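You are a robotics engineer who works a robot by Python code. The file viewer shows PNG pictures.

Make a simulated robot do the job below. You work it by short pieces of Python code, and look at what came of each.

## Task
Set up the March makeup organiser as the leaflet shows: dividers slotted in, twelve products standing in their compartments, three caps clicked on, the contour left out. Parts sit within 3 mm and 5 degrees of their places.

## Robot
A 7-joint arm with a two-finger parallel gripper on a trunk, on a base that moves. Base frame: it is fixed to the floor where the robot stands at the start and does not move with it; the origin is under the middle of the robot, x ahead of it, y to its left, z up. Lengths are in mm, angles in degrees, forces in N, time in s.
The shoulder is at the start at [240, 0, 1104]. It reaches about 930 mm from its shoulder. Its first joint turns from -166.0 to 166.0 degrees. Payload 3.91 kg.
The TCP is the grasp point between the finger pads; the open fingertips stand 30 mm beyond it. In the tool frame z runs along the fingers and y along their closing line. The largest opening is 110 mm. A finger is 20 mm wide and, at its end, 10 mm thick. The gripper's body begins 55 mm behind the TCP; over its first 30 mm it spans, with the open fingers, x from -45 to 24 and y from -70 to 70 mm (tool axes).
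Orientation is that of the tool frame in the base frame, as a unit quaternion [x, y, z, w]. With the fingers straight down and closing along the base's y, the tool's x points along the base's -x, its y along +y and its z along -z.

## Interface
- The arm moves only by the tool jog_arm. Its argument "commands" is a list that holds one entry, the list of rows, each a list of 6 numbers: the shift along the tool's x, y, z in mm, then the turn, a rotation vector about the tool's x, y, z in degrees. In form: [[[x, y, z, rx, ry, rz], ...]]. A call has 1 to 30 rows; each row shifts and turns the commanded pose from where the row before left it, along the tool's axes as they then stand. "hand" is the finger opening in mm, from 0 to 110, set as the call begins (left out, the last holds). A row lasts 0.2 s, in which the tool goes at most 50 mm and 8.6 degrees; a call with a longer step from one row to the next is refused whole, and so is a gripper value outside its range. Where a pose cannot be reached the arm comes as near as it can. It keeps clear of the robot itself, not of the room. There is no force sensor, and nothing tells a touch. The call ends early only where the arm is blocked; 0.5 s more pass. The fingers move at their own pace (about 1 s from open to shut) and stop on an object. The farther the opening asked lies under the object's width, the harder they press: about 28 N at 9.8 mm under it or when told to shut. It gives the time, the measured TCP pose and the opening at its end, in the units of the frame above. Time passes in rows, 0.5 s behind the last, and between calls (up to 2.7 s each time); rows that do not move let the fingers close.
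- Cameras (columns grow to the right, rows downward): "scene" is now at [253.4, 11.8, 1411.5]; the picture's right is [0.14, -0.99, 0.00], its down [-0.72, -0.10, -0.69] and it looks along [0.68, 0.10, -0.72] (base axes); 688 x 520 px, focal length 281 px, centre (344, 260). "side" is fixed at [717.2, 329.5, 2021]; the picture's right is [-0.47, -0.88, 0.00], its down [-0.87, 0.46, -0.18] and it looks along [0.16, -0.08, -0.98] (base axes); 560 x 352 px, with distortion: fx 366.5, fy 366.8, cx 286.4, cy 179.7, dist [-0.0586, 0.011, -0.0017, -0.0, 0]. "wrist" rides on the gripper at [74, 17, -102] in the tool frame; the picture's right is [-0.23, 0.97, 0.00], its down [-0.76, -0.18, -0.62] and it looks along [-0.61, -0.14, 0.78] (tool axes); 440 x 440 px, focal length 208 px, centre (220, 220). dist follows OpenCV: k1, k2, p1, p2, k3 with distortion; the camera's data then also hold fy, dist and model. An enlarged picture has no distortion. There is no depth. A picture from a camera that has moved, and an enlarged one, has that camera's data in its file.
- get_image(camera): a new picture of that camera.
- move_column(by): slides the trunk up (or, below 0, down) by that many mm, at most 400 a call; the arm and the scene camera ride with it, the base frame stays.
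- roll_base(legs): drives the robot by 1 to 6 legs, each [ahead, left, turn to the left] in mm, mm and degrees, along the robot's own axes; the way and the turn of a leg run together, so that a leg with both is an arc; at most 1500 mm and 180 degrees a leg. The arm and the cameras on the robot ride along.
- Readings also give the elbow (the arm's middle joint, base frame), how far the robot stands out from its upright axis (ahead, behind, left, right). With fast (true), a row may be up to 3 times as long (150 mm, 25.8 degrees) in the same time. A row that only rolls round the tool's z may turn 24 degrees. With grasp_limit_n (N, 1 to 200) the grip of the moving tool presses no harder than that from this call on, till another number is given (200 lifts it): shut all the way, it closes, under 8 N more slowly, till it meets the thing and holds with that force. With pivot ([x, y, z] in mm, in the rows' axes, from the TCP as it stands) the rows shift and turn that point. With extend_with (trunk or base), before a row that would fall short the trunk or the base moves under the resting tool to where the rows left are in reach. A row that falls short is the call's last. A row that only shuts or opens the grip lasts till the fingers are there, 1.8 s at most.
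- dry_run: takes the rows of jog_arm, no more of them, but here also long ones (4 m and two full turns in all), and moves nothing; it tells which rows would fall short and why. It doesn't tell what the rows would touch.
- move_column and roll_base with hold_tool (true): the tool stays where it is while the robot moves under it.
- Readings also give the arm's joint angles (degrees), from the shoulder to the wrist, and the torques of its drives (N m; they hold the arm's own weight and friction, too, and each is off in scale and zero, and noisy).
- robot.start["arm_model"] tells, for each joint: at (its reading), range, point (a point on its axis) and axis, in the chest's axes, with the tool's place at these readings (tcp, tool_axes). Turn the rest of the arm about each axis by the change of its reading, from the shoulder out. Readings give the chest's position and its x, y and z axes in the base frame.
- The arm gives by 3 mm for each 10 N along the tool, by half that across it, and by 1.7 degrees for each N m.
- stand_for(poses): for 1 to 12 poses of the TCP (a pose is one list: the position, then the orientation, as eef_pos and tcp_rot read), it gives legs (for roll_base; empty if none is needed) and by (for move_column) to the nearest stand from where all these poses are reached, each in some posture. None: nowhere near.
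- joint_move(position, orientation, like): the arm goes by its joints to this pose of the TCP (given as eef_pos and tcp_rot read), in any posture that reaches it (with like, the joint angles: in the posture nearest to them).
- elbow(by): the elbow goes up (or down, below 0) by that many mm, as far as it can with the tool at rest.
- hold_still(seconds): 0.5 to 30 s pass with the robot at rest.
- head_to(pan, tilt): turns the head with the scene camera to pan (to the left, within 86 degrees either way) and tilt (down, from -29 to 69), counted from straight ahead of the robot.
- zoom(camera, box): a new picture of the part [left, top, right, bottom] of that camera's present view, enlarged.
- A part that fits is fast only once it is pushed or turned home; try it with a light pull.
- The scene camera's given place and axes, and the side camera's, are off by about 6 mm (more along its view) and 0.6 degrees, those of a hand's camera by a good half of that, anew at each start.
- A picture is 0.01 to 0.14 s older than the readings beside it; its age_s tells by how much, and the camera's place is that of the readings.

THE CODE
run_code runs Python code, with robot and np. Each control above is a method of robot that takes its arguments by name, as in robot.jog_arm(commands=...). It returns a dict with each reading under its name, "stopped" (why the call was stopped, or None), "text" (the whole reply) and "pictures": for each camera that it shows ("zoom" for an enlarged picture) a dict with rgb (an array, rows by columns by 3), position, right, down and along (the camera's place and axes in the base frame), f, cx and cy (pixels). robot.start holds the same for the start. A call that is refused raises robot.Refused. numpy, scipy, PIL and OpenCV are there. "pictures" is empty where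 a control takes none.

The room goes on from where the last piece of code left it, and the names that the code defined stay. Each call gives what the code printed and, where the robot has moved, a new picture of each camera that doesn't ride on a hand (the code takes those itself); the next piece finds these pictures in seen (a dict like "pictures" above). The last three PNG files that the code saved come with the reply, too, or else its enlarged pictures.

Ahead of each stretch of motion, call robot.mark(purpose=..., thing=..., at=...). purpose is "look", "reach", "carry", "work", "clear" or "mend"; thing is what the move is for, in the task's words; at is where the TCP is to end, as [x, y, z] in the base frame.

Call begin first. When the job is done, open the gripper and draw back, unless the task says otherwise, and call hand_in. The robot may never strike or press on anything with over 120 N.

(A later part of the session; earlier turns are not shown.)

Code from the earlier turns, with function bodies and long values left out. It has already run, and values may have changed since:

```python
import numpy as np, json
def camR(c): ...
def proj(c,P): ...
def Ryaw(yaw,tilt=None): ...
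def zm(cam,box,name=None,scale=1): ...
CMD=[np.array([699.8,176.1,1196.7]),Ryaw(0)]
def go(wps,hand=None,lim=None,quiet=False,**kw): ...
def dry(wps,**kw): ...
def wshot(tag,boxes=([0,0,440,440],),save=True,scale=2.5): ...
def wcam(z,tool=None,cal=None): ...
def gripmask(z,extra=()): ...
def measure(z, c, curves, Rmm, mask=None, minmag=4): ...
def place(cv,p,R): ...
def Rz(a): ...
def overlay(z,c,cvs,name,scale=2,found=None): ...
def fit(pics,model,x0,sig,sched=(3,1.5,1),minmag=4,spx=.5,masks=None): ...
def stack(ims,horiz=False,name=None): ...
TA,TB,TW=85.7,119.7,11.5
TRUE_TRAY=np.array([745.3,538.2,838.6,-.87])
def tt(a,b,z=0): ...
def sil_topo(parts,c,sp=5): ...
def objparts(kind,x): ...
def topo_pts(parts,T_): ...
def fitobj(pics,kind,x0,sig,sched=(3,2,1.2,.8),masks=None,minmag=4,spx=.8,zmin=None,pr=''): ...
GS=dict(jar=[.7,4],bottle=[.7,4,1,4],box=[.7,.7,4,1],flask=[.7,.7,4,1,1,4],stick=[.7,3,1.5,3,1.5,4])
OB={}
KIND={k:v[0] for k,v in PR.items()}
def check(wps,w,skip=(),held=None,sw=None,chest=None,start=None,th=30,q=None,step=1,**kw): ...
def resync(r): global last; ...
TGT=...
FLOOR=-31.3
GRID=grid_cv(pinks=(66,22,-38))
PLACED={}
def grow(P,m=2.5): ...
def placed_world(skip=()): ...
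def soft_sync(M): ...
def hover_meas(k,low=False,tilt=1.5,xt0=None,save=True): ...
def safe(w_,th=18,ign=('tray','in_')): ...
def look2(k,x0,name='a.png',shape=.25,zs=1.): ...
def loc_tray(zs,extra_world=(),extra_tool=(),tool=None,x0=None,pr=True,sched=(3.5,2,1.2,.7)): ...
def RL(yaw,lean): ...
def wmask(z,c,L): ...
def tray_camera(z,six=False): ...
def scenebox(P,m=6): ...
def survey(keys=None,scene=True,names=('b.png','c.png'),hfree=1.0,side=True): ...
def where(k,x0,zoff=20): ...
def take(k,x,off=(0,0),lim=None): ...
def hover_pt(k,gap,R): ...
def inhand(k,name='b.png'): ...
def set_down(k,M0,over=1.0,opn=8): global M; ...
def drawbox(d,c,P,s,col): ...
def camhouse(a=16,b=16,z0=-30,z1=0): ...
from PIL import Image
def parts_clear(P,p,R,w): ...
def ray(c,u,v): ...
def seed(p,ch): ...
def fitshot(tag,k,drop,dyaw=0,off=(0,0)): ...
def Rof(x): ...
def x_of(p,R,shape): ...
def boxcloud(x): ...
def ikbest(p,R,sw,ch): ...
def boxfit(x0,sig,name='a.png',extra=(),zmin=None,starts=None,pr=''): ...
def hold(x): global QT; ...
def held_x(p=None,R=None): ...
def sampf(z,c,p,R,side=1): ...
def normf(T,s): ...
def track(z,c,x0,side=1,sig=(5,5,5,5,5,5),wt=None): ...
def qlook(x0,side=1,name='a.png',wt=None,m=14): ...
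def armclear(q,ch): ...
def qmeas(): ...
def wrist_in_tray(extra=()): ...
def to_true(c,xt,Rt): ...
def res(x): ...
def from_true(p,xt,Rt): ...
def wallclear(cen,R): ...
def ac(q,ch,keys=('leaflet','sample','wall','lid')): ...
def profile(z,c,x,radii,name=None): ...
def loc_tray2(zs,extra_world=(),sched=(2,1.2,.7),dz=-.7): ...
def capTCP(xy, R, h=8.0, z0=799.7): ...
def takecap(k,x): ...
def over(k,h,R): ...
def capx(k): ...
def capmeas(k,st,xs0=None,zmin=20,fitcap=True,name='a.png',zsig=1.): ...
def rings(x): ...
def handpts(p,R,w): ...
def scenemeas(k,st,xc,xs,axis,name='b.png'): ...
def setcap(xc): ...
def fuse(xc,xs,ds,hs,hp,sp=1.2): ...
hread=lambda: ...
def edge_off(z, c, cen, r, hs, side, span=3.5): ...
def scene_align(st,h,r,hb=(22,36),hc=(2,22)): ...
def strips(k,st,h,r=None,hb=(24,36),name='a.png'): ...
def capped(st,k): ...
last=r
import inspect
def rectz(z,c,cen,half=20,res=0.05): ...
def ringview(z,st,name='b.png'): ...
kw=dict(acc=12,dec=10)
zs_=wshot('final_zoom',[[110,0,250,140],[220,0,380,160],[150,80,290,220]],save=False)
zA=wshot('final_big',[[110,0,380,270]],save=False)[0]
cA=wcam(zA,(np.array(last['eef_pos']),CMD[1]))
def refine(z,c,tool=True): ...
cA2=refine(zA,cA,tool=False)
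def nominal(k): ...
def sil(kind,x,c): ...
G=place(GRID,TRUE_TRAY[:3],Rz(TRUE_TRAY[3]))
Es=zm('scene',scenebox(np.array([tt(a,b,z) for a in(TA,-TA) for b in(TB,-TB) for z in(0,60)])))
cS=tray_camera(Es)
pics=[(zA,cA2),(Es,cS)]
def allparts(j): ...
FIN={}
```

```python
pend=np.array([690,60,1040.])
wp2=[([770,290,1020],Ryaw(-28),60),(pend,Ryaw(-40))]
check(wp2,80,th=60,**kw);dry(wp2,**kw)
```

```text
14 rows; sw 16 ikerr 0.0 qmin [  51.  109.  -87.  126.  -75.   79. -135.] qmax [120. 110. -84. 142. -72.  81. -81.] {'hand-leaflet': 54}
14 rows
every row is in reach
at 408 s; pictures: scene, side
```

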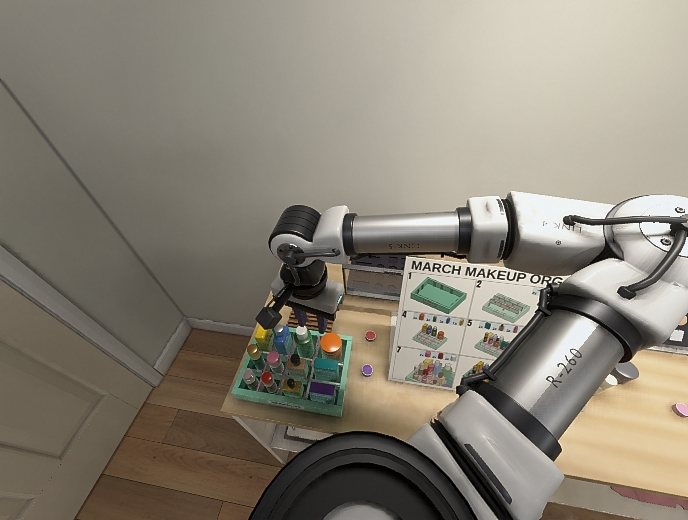

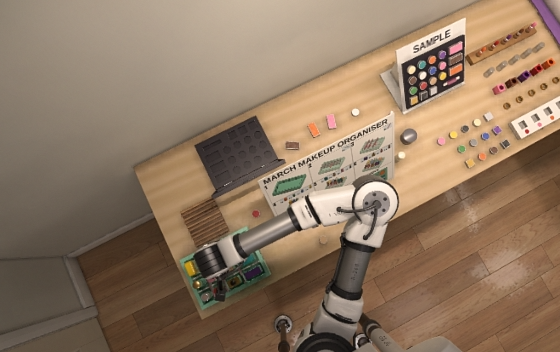

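```python
pend=np.array([715,190,1030.])
wp2=[([765,320,1022],Ryaw(-25),60),(pend,Ryaw(-34))]
w_=check(wp2,80,th=60,**kw)
assert min(w_.values())>35
robot.mark(purpose='clear',thing='makeup organiser',at=[float(v) for v in pend])
go(wp2,hand=80,**kw)
out=survey()
```

```text
11 rows; sw 16 ikerr 0.0 qmin [  51.  109.  -86.  139.  -75.   79. -117.] qmax [110. 109. -83. 142. -72.  80. -81.] {}
t 410.8 p [ 715.3  189.  1029.9] yaw -33.83 tilt [ 0.08 -0.14] w 80.3 stopped None
   q [109.8, 101.8, -80.1, 139.8, -74.9, 87.1, -115.3] elbow [386.3, 33.4, 1241.9] base [231.0, 377.8, 0.2] chest [371.9, 375.2, 1163.0] tq [-0.2, 12.03, 6.05, -2.59, -0.03, 0.0, 0.01]
   meas-cmd [ 0.3 -1.  -0.1] [ 0.08 -0.14  0.17]
side tray [745.38 538.53 838.61  -0.93] 400 0.29
scene tray [744.79 537.9  839.6   -0.91] 224 0.40
   orange  off by (1.1, -0.3, 0.5) mm, 0.0 deg [55, 54, 55, 51, 54]
   green   off by (-0.8, -1.6, 0.7) mm, 0.0 deg [78, 54, 79, 28, 78]
   blue    off by (1.2, 0.6, 0.9) mm, 0.1 deg [64, 60, 54, 61, 58]
   sun     off by (-0.5, -0.3, -0.3) mm, 1.2 deg [44, 28, 42, 38, 43]
   teal    off by (1.3, 0.4, -1.2) mm, 0.3 deg [45, 46, 44, 27, 32]
   base    off by (-1.3, 0.4, 0.2) mm, -0.4 deg [62, 35, 65, 30, 26]
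   cheek   off by (-0.4, -0.4, 0.1) mm, 0.0 deg [22, 18, 16, 20, 14]
   masc    off by (1.2, 0.0, 0.4) mm, 0.0 deg [36, 34, 7, 21, 36]
   quad    off by (0.4, -2.0, 1.3) mm, 0.0 deg [33, 33, 33, 27, 38]
   glow    off by (-0.0, 0.7, 0.7) mm, -0.2 deg [63, 63, 62, 65, 50]
   red     off by (-0.6, -0.9, 0.2) mm, 0.0 deg [18, 16, 16, 14, 18]
   brown   off by (0.3, -0.2, 0.2) mm, 0.0 deg [42, 27, 23, 24, 34]
at 411 s; pictures: scene, side, b.png, c.png
```

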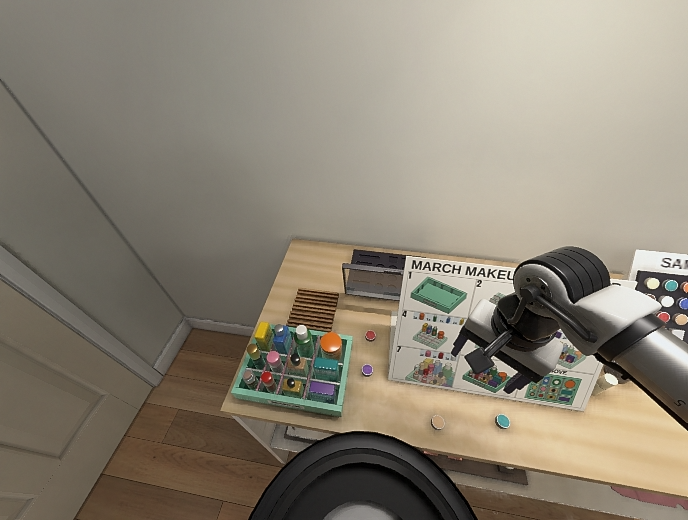

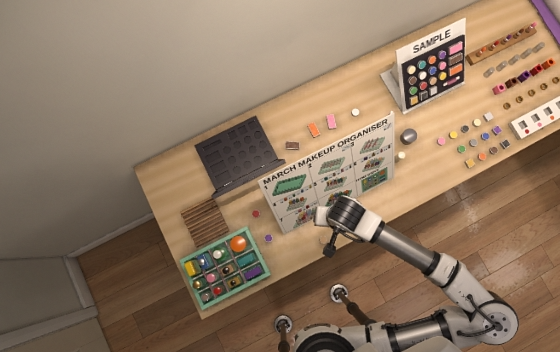

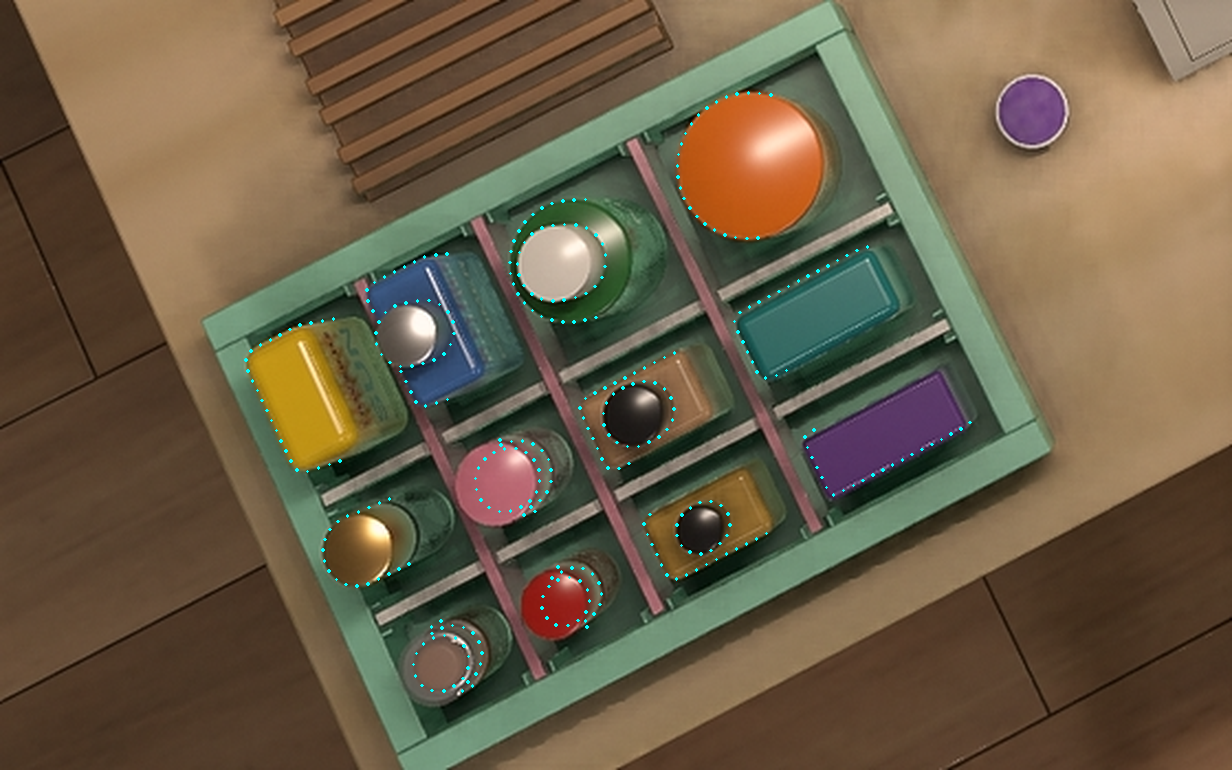

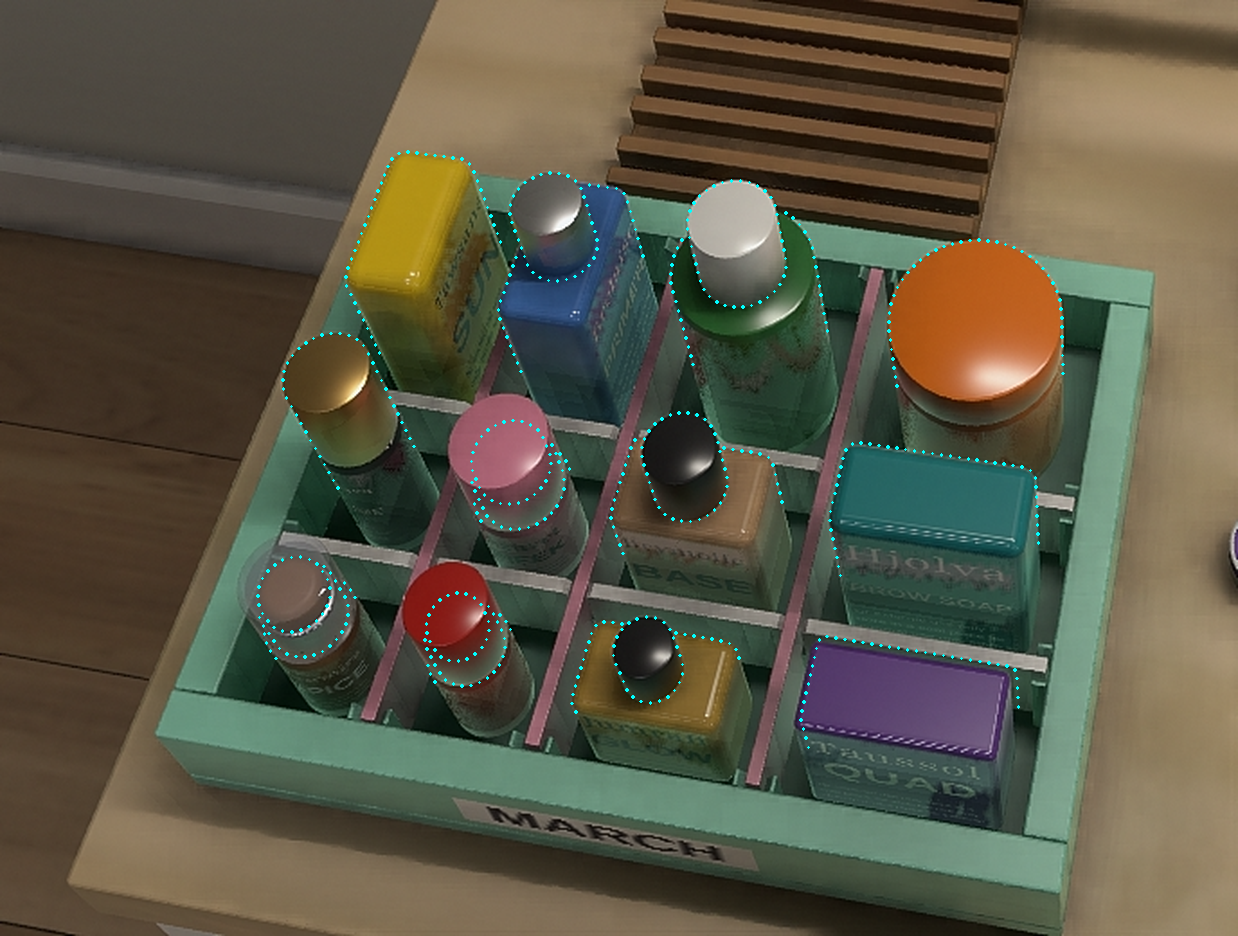

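```python
a=zm('scene',[515,365,600,412]);b=zm('scene',[385,340,470,395])
stack([Image.fromarray(a['rgb']),Image.fromarray(b['rgb'])],False,'a.png')
w=robot.get_image(camera='wrist')['pictures']['wrist'];Image.fromarray(w['rgb']).rotate(180).resize((1100,1100),Image.LANCZOS).save('b.png')
s0=robot.start['pictures']['side']['rgb'];s1=robot.get_image(camera='side')['pictures']['side']['rgb']
Image.fromarray(np.vstack([s0,s1])).resize((1120,1408),Image.LANCZOS).save('c.png')
```

```text
at 411 s; pictures: a.png, b.png, c.png
```

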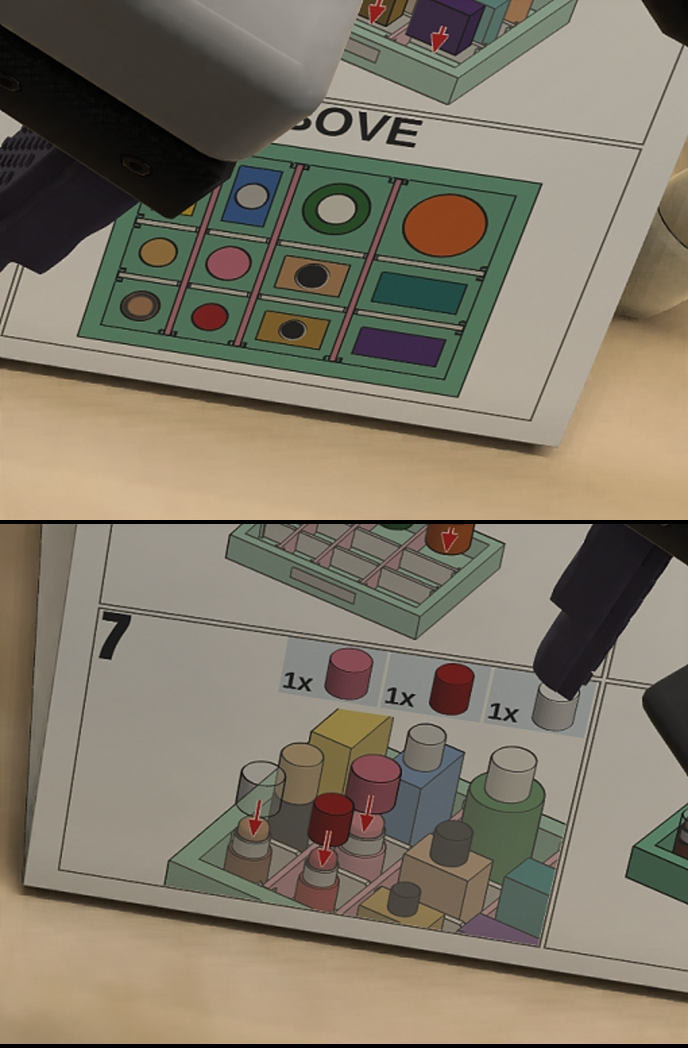

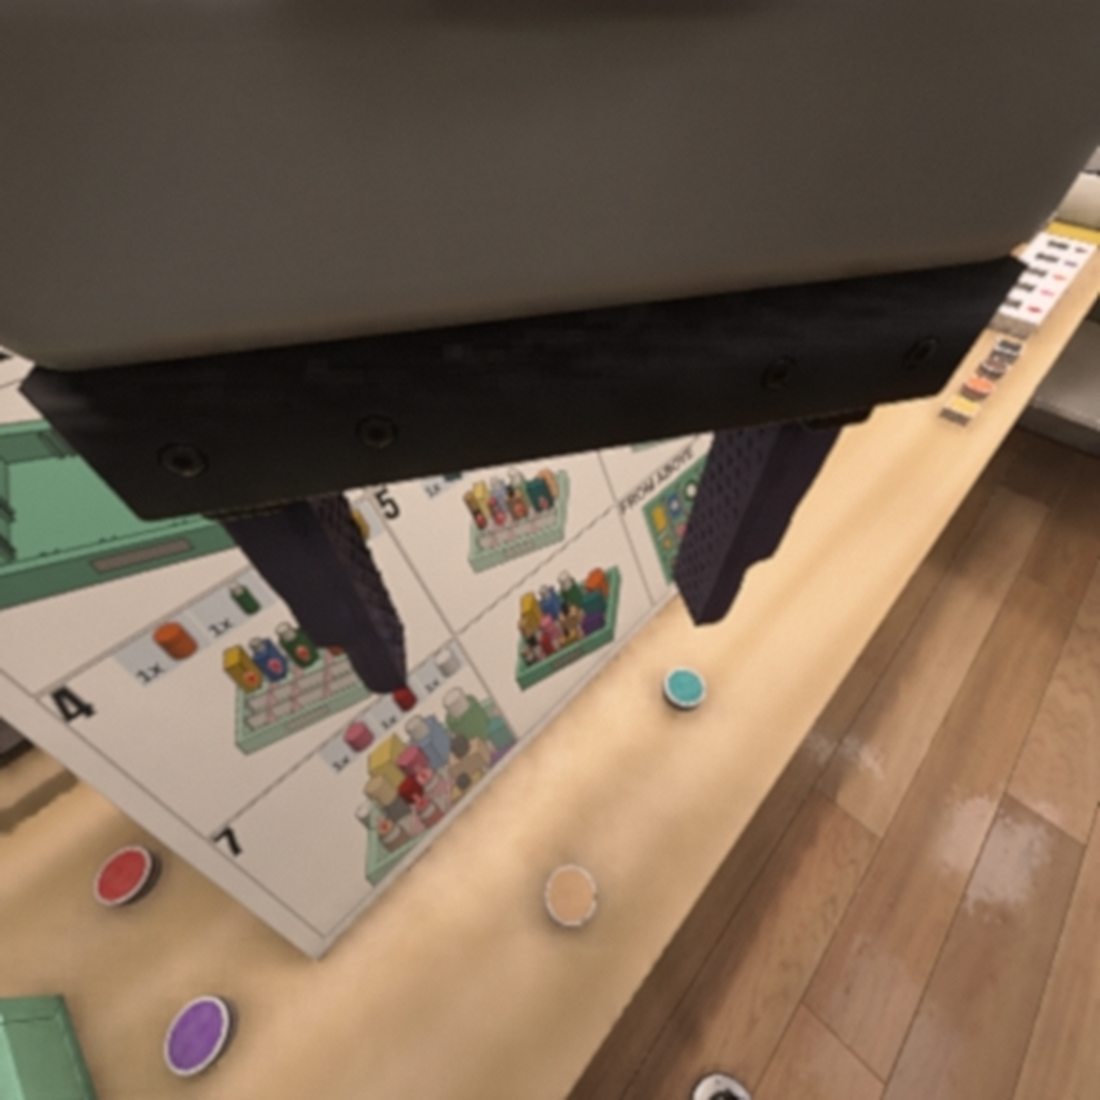

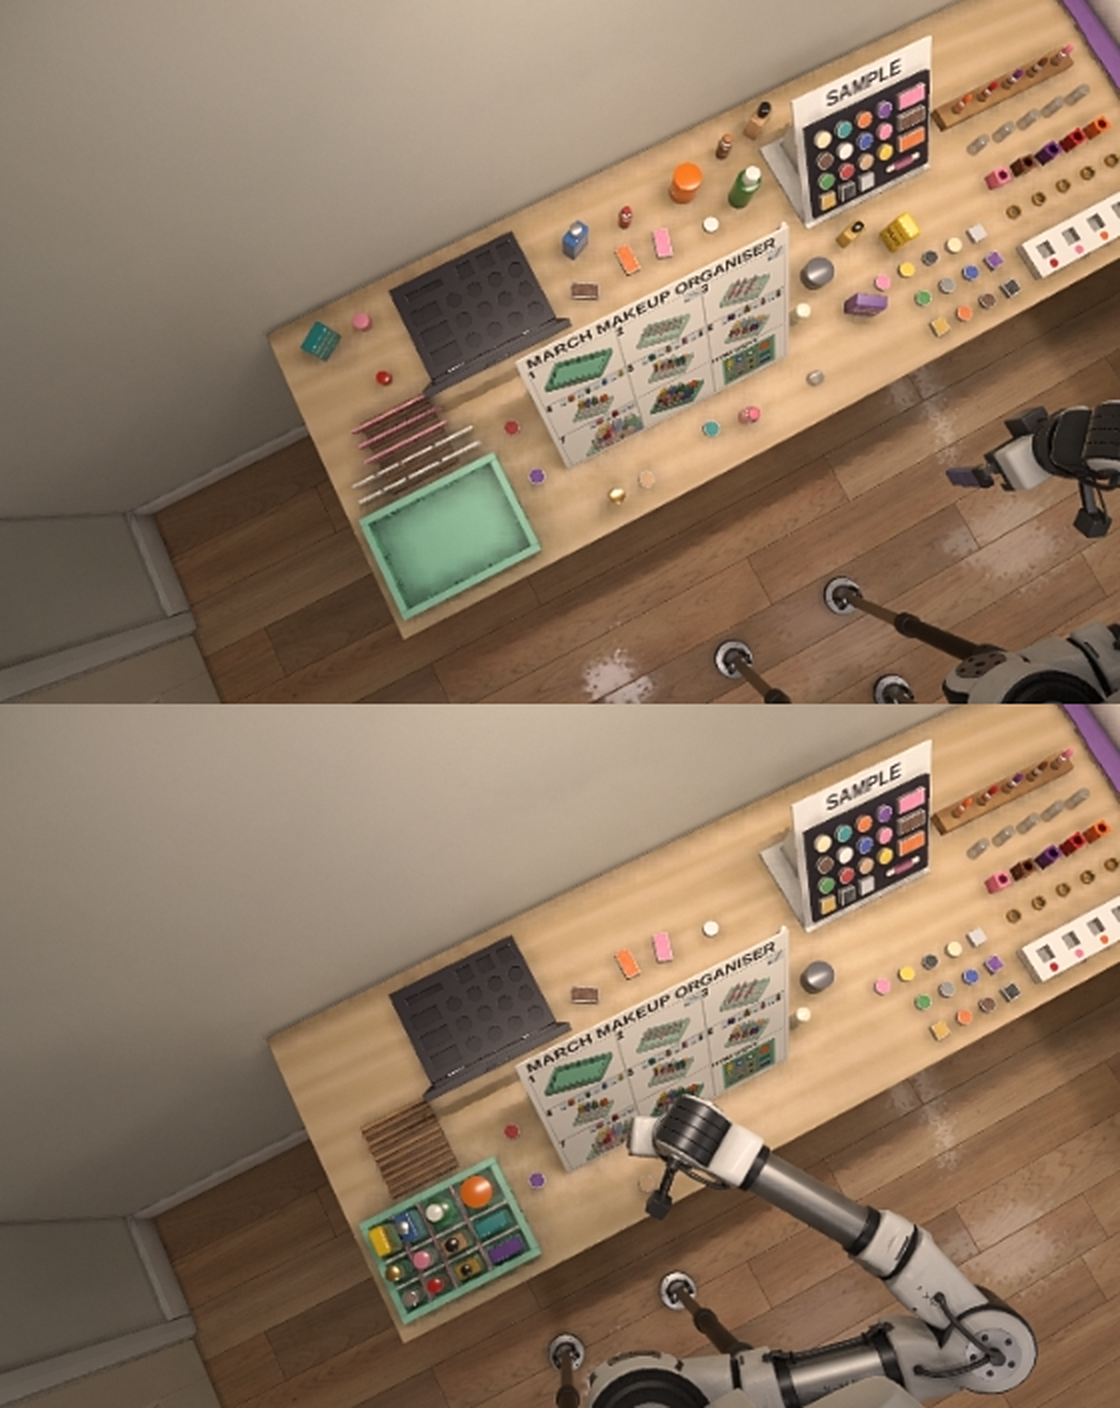

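Request:
hand_in()

```text
Handed in.
```

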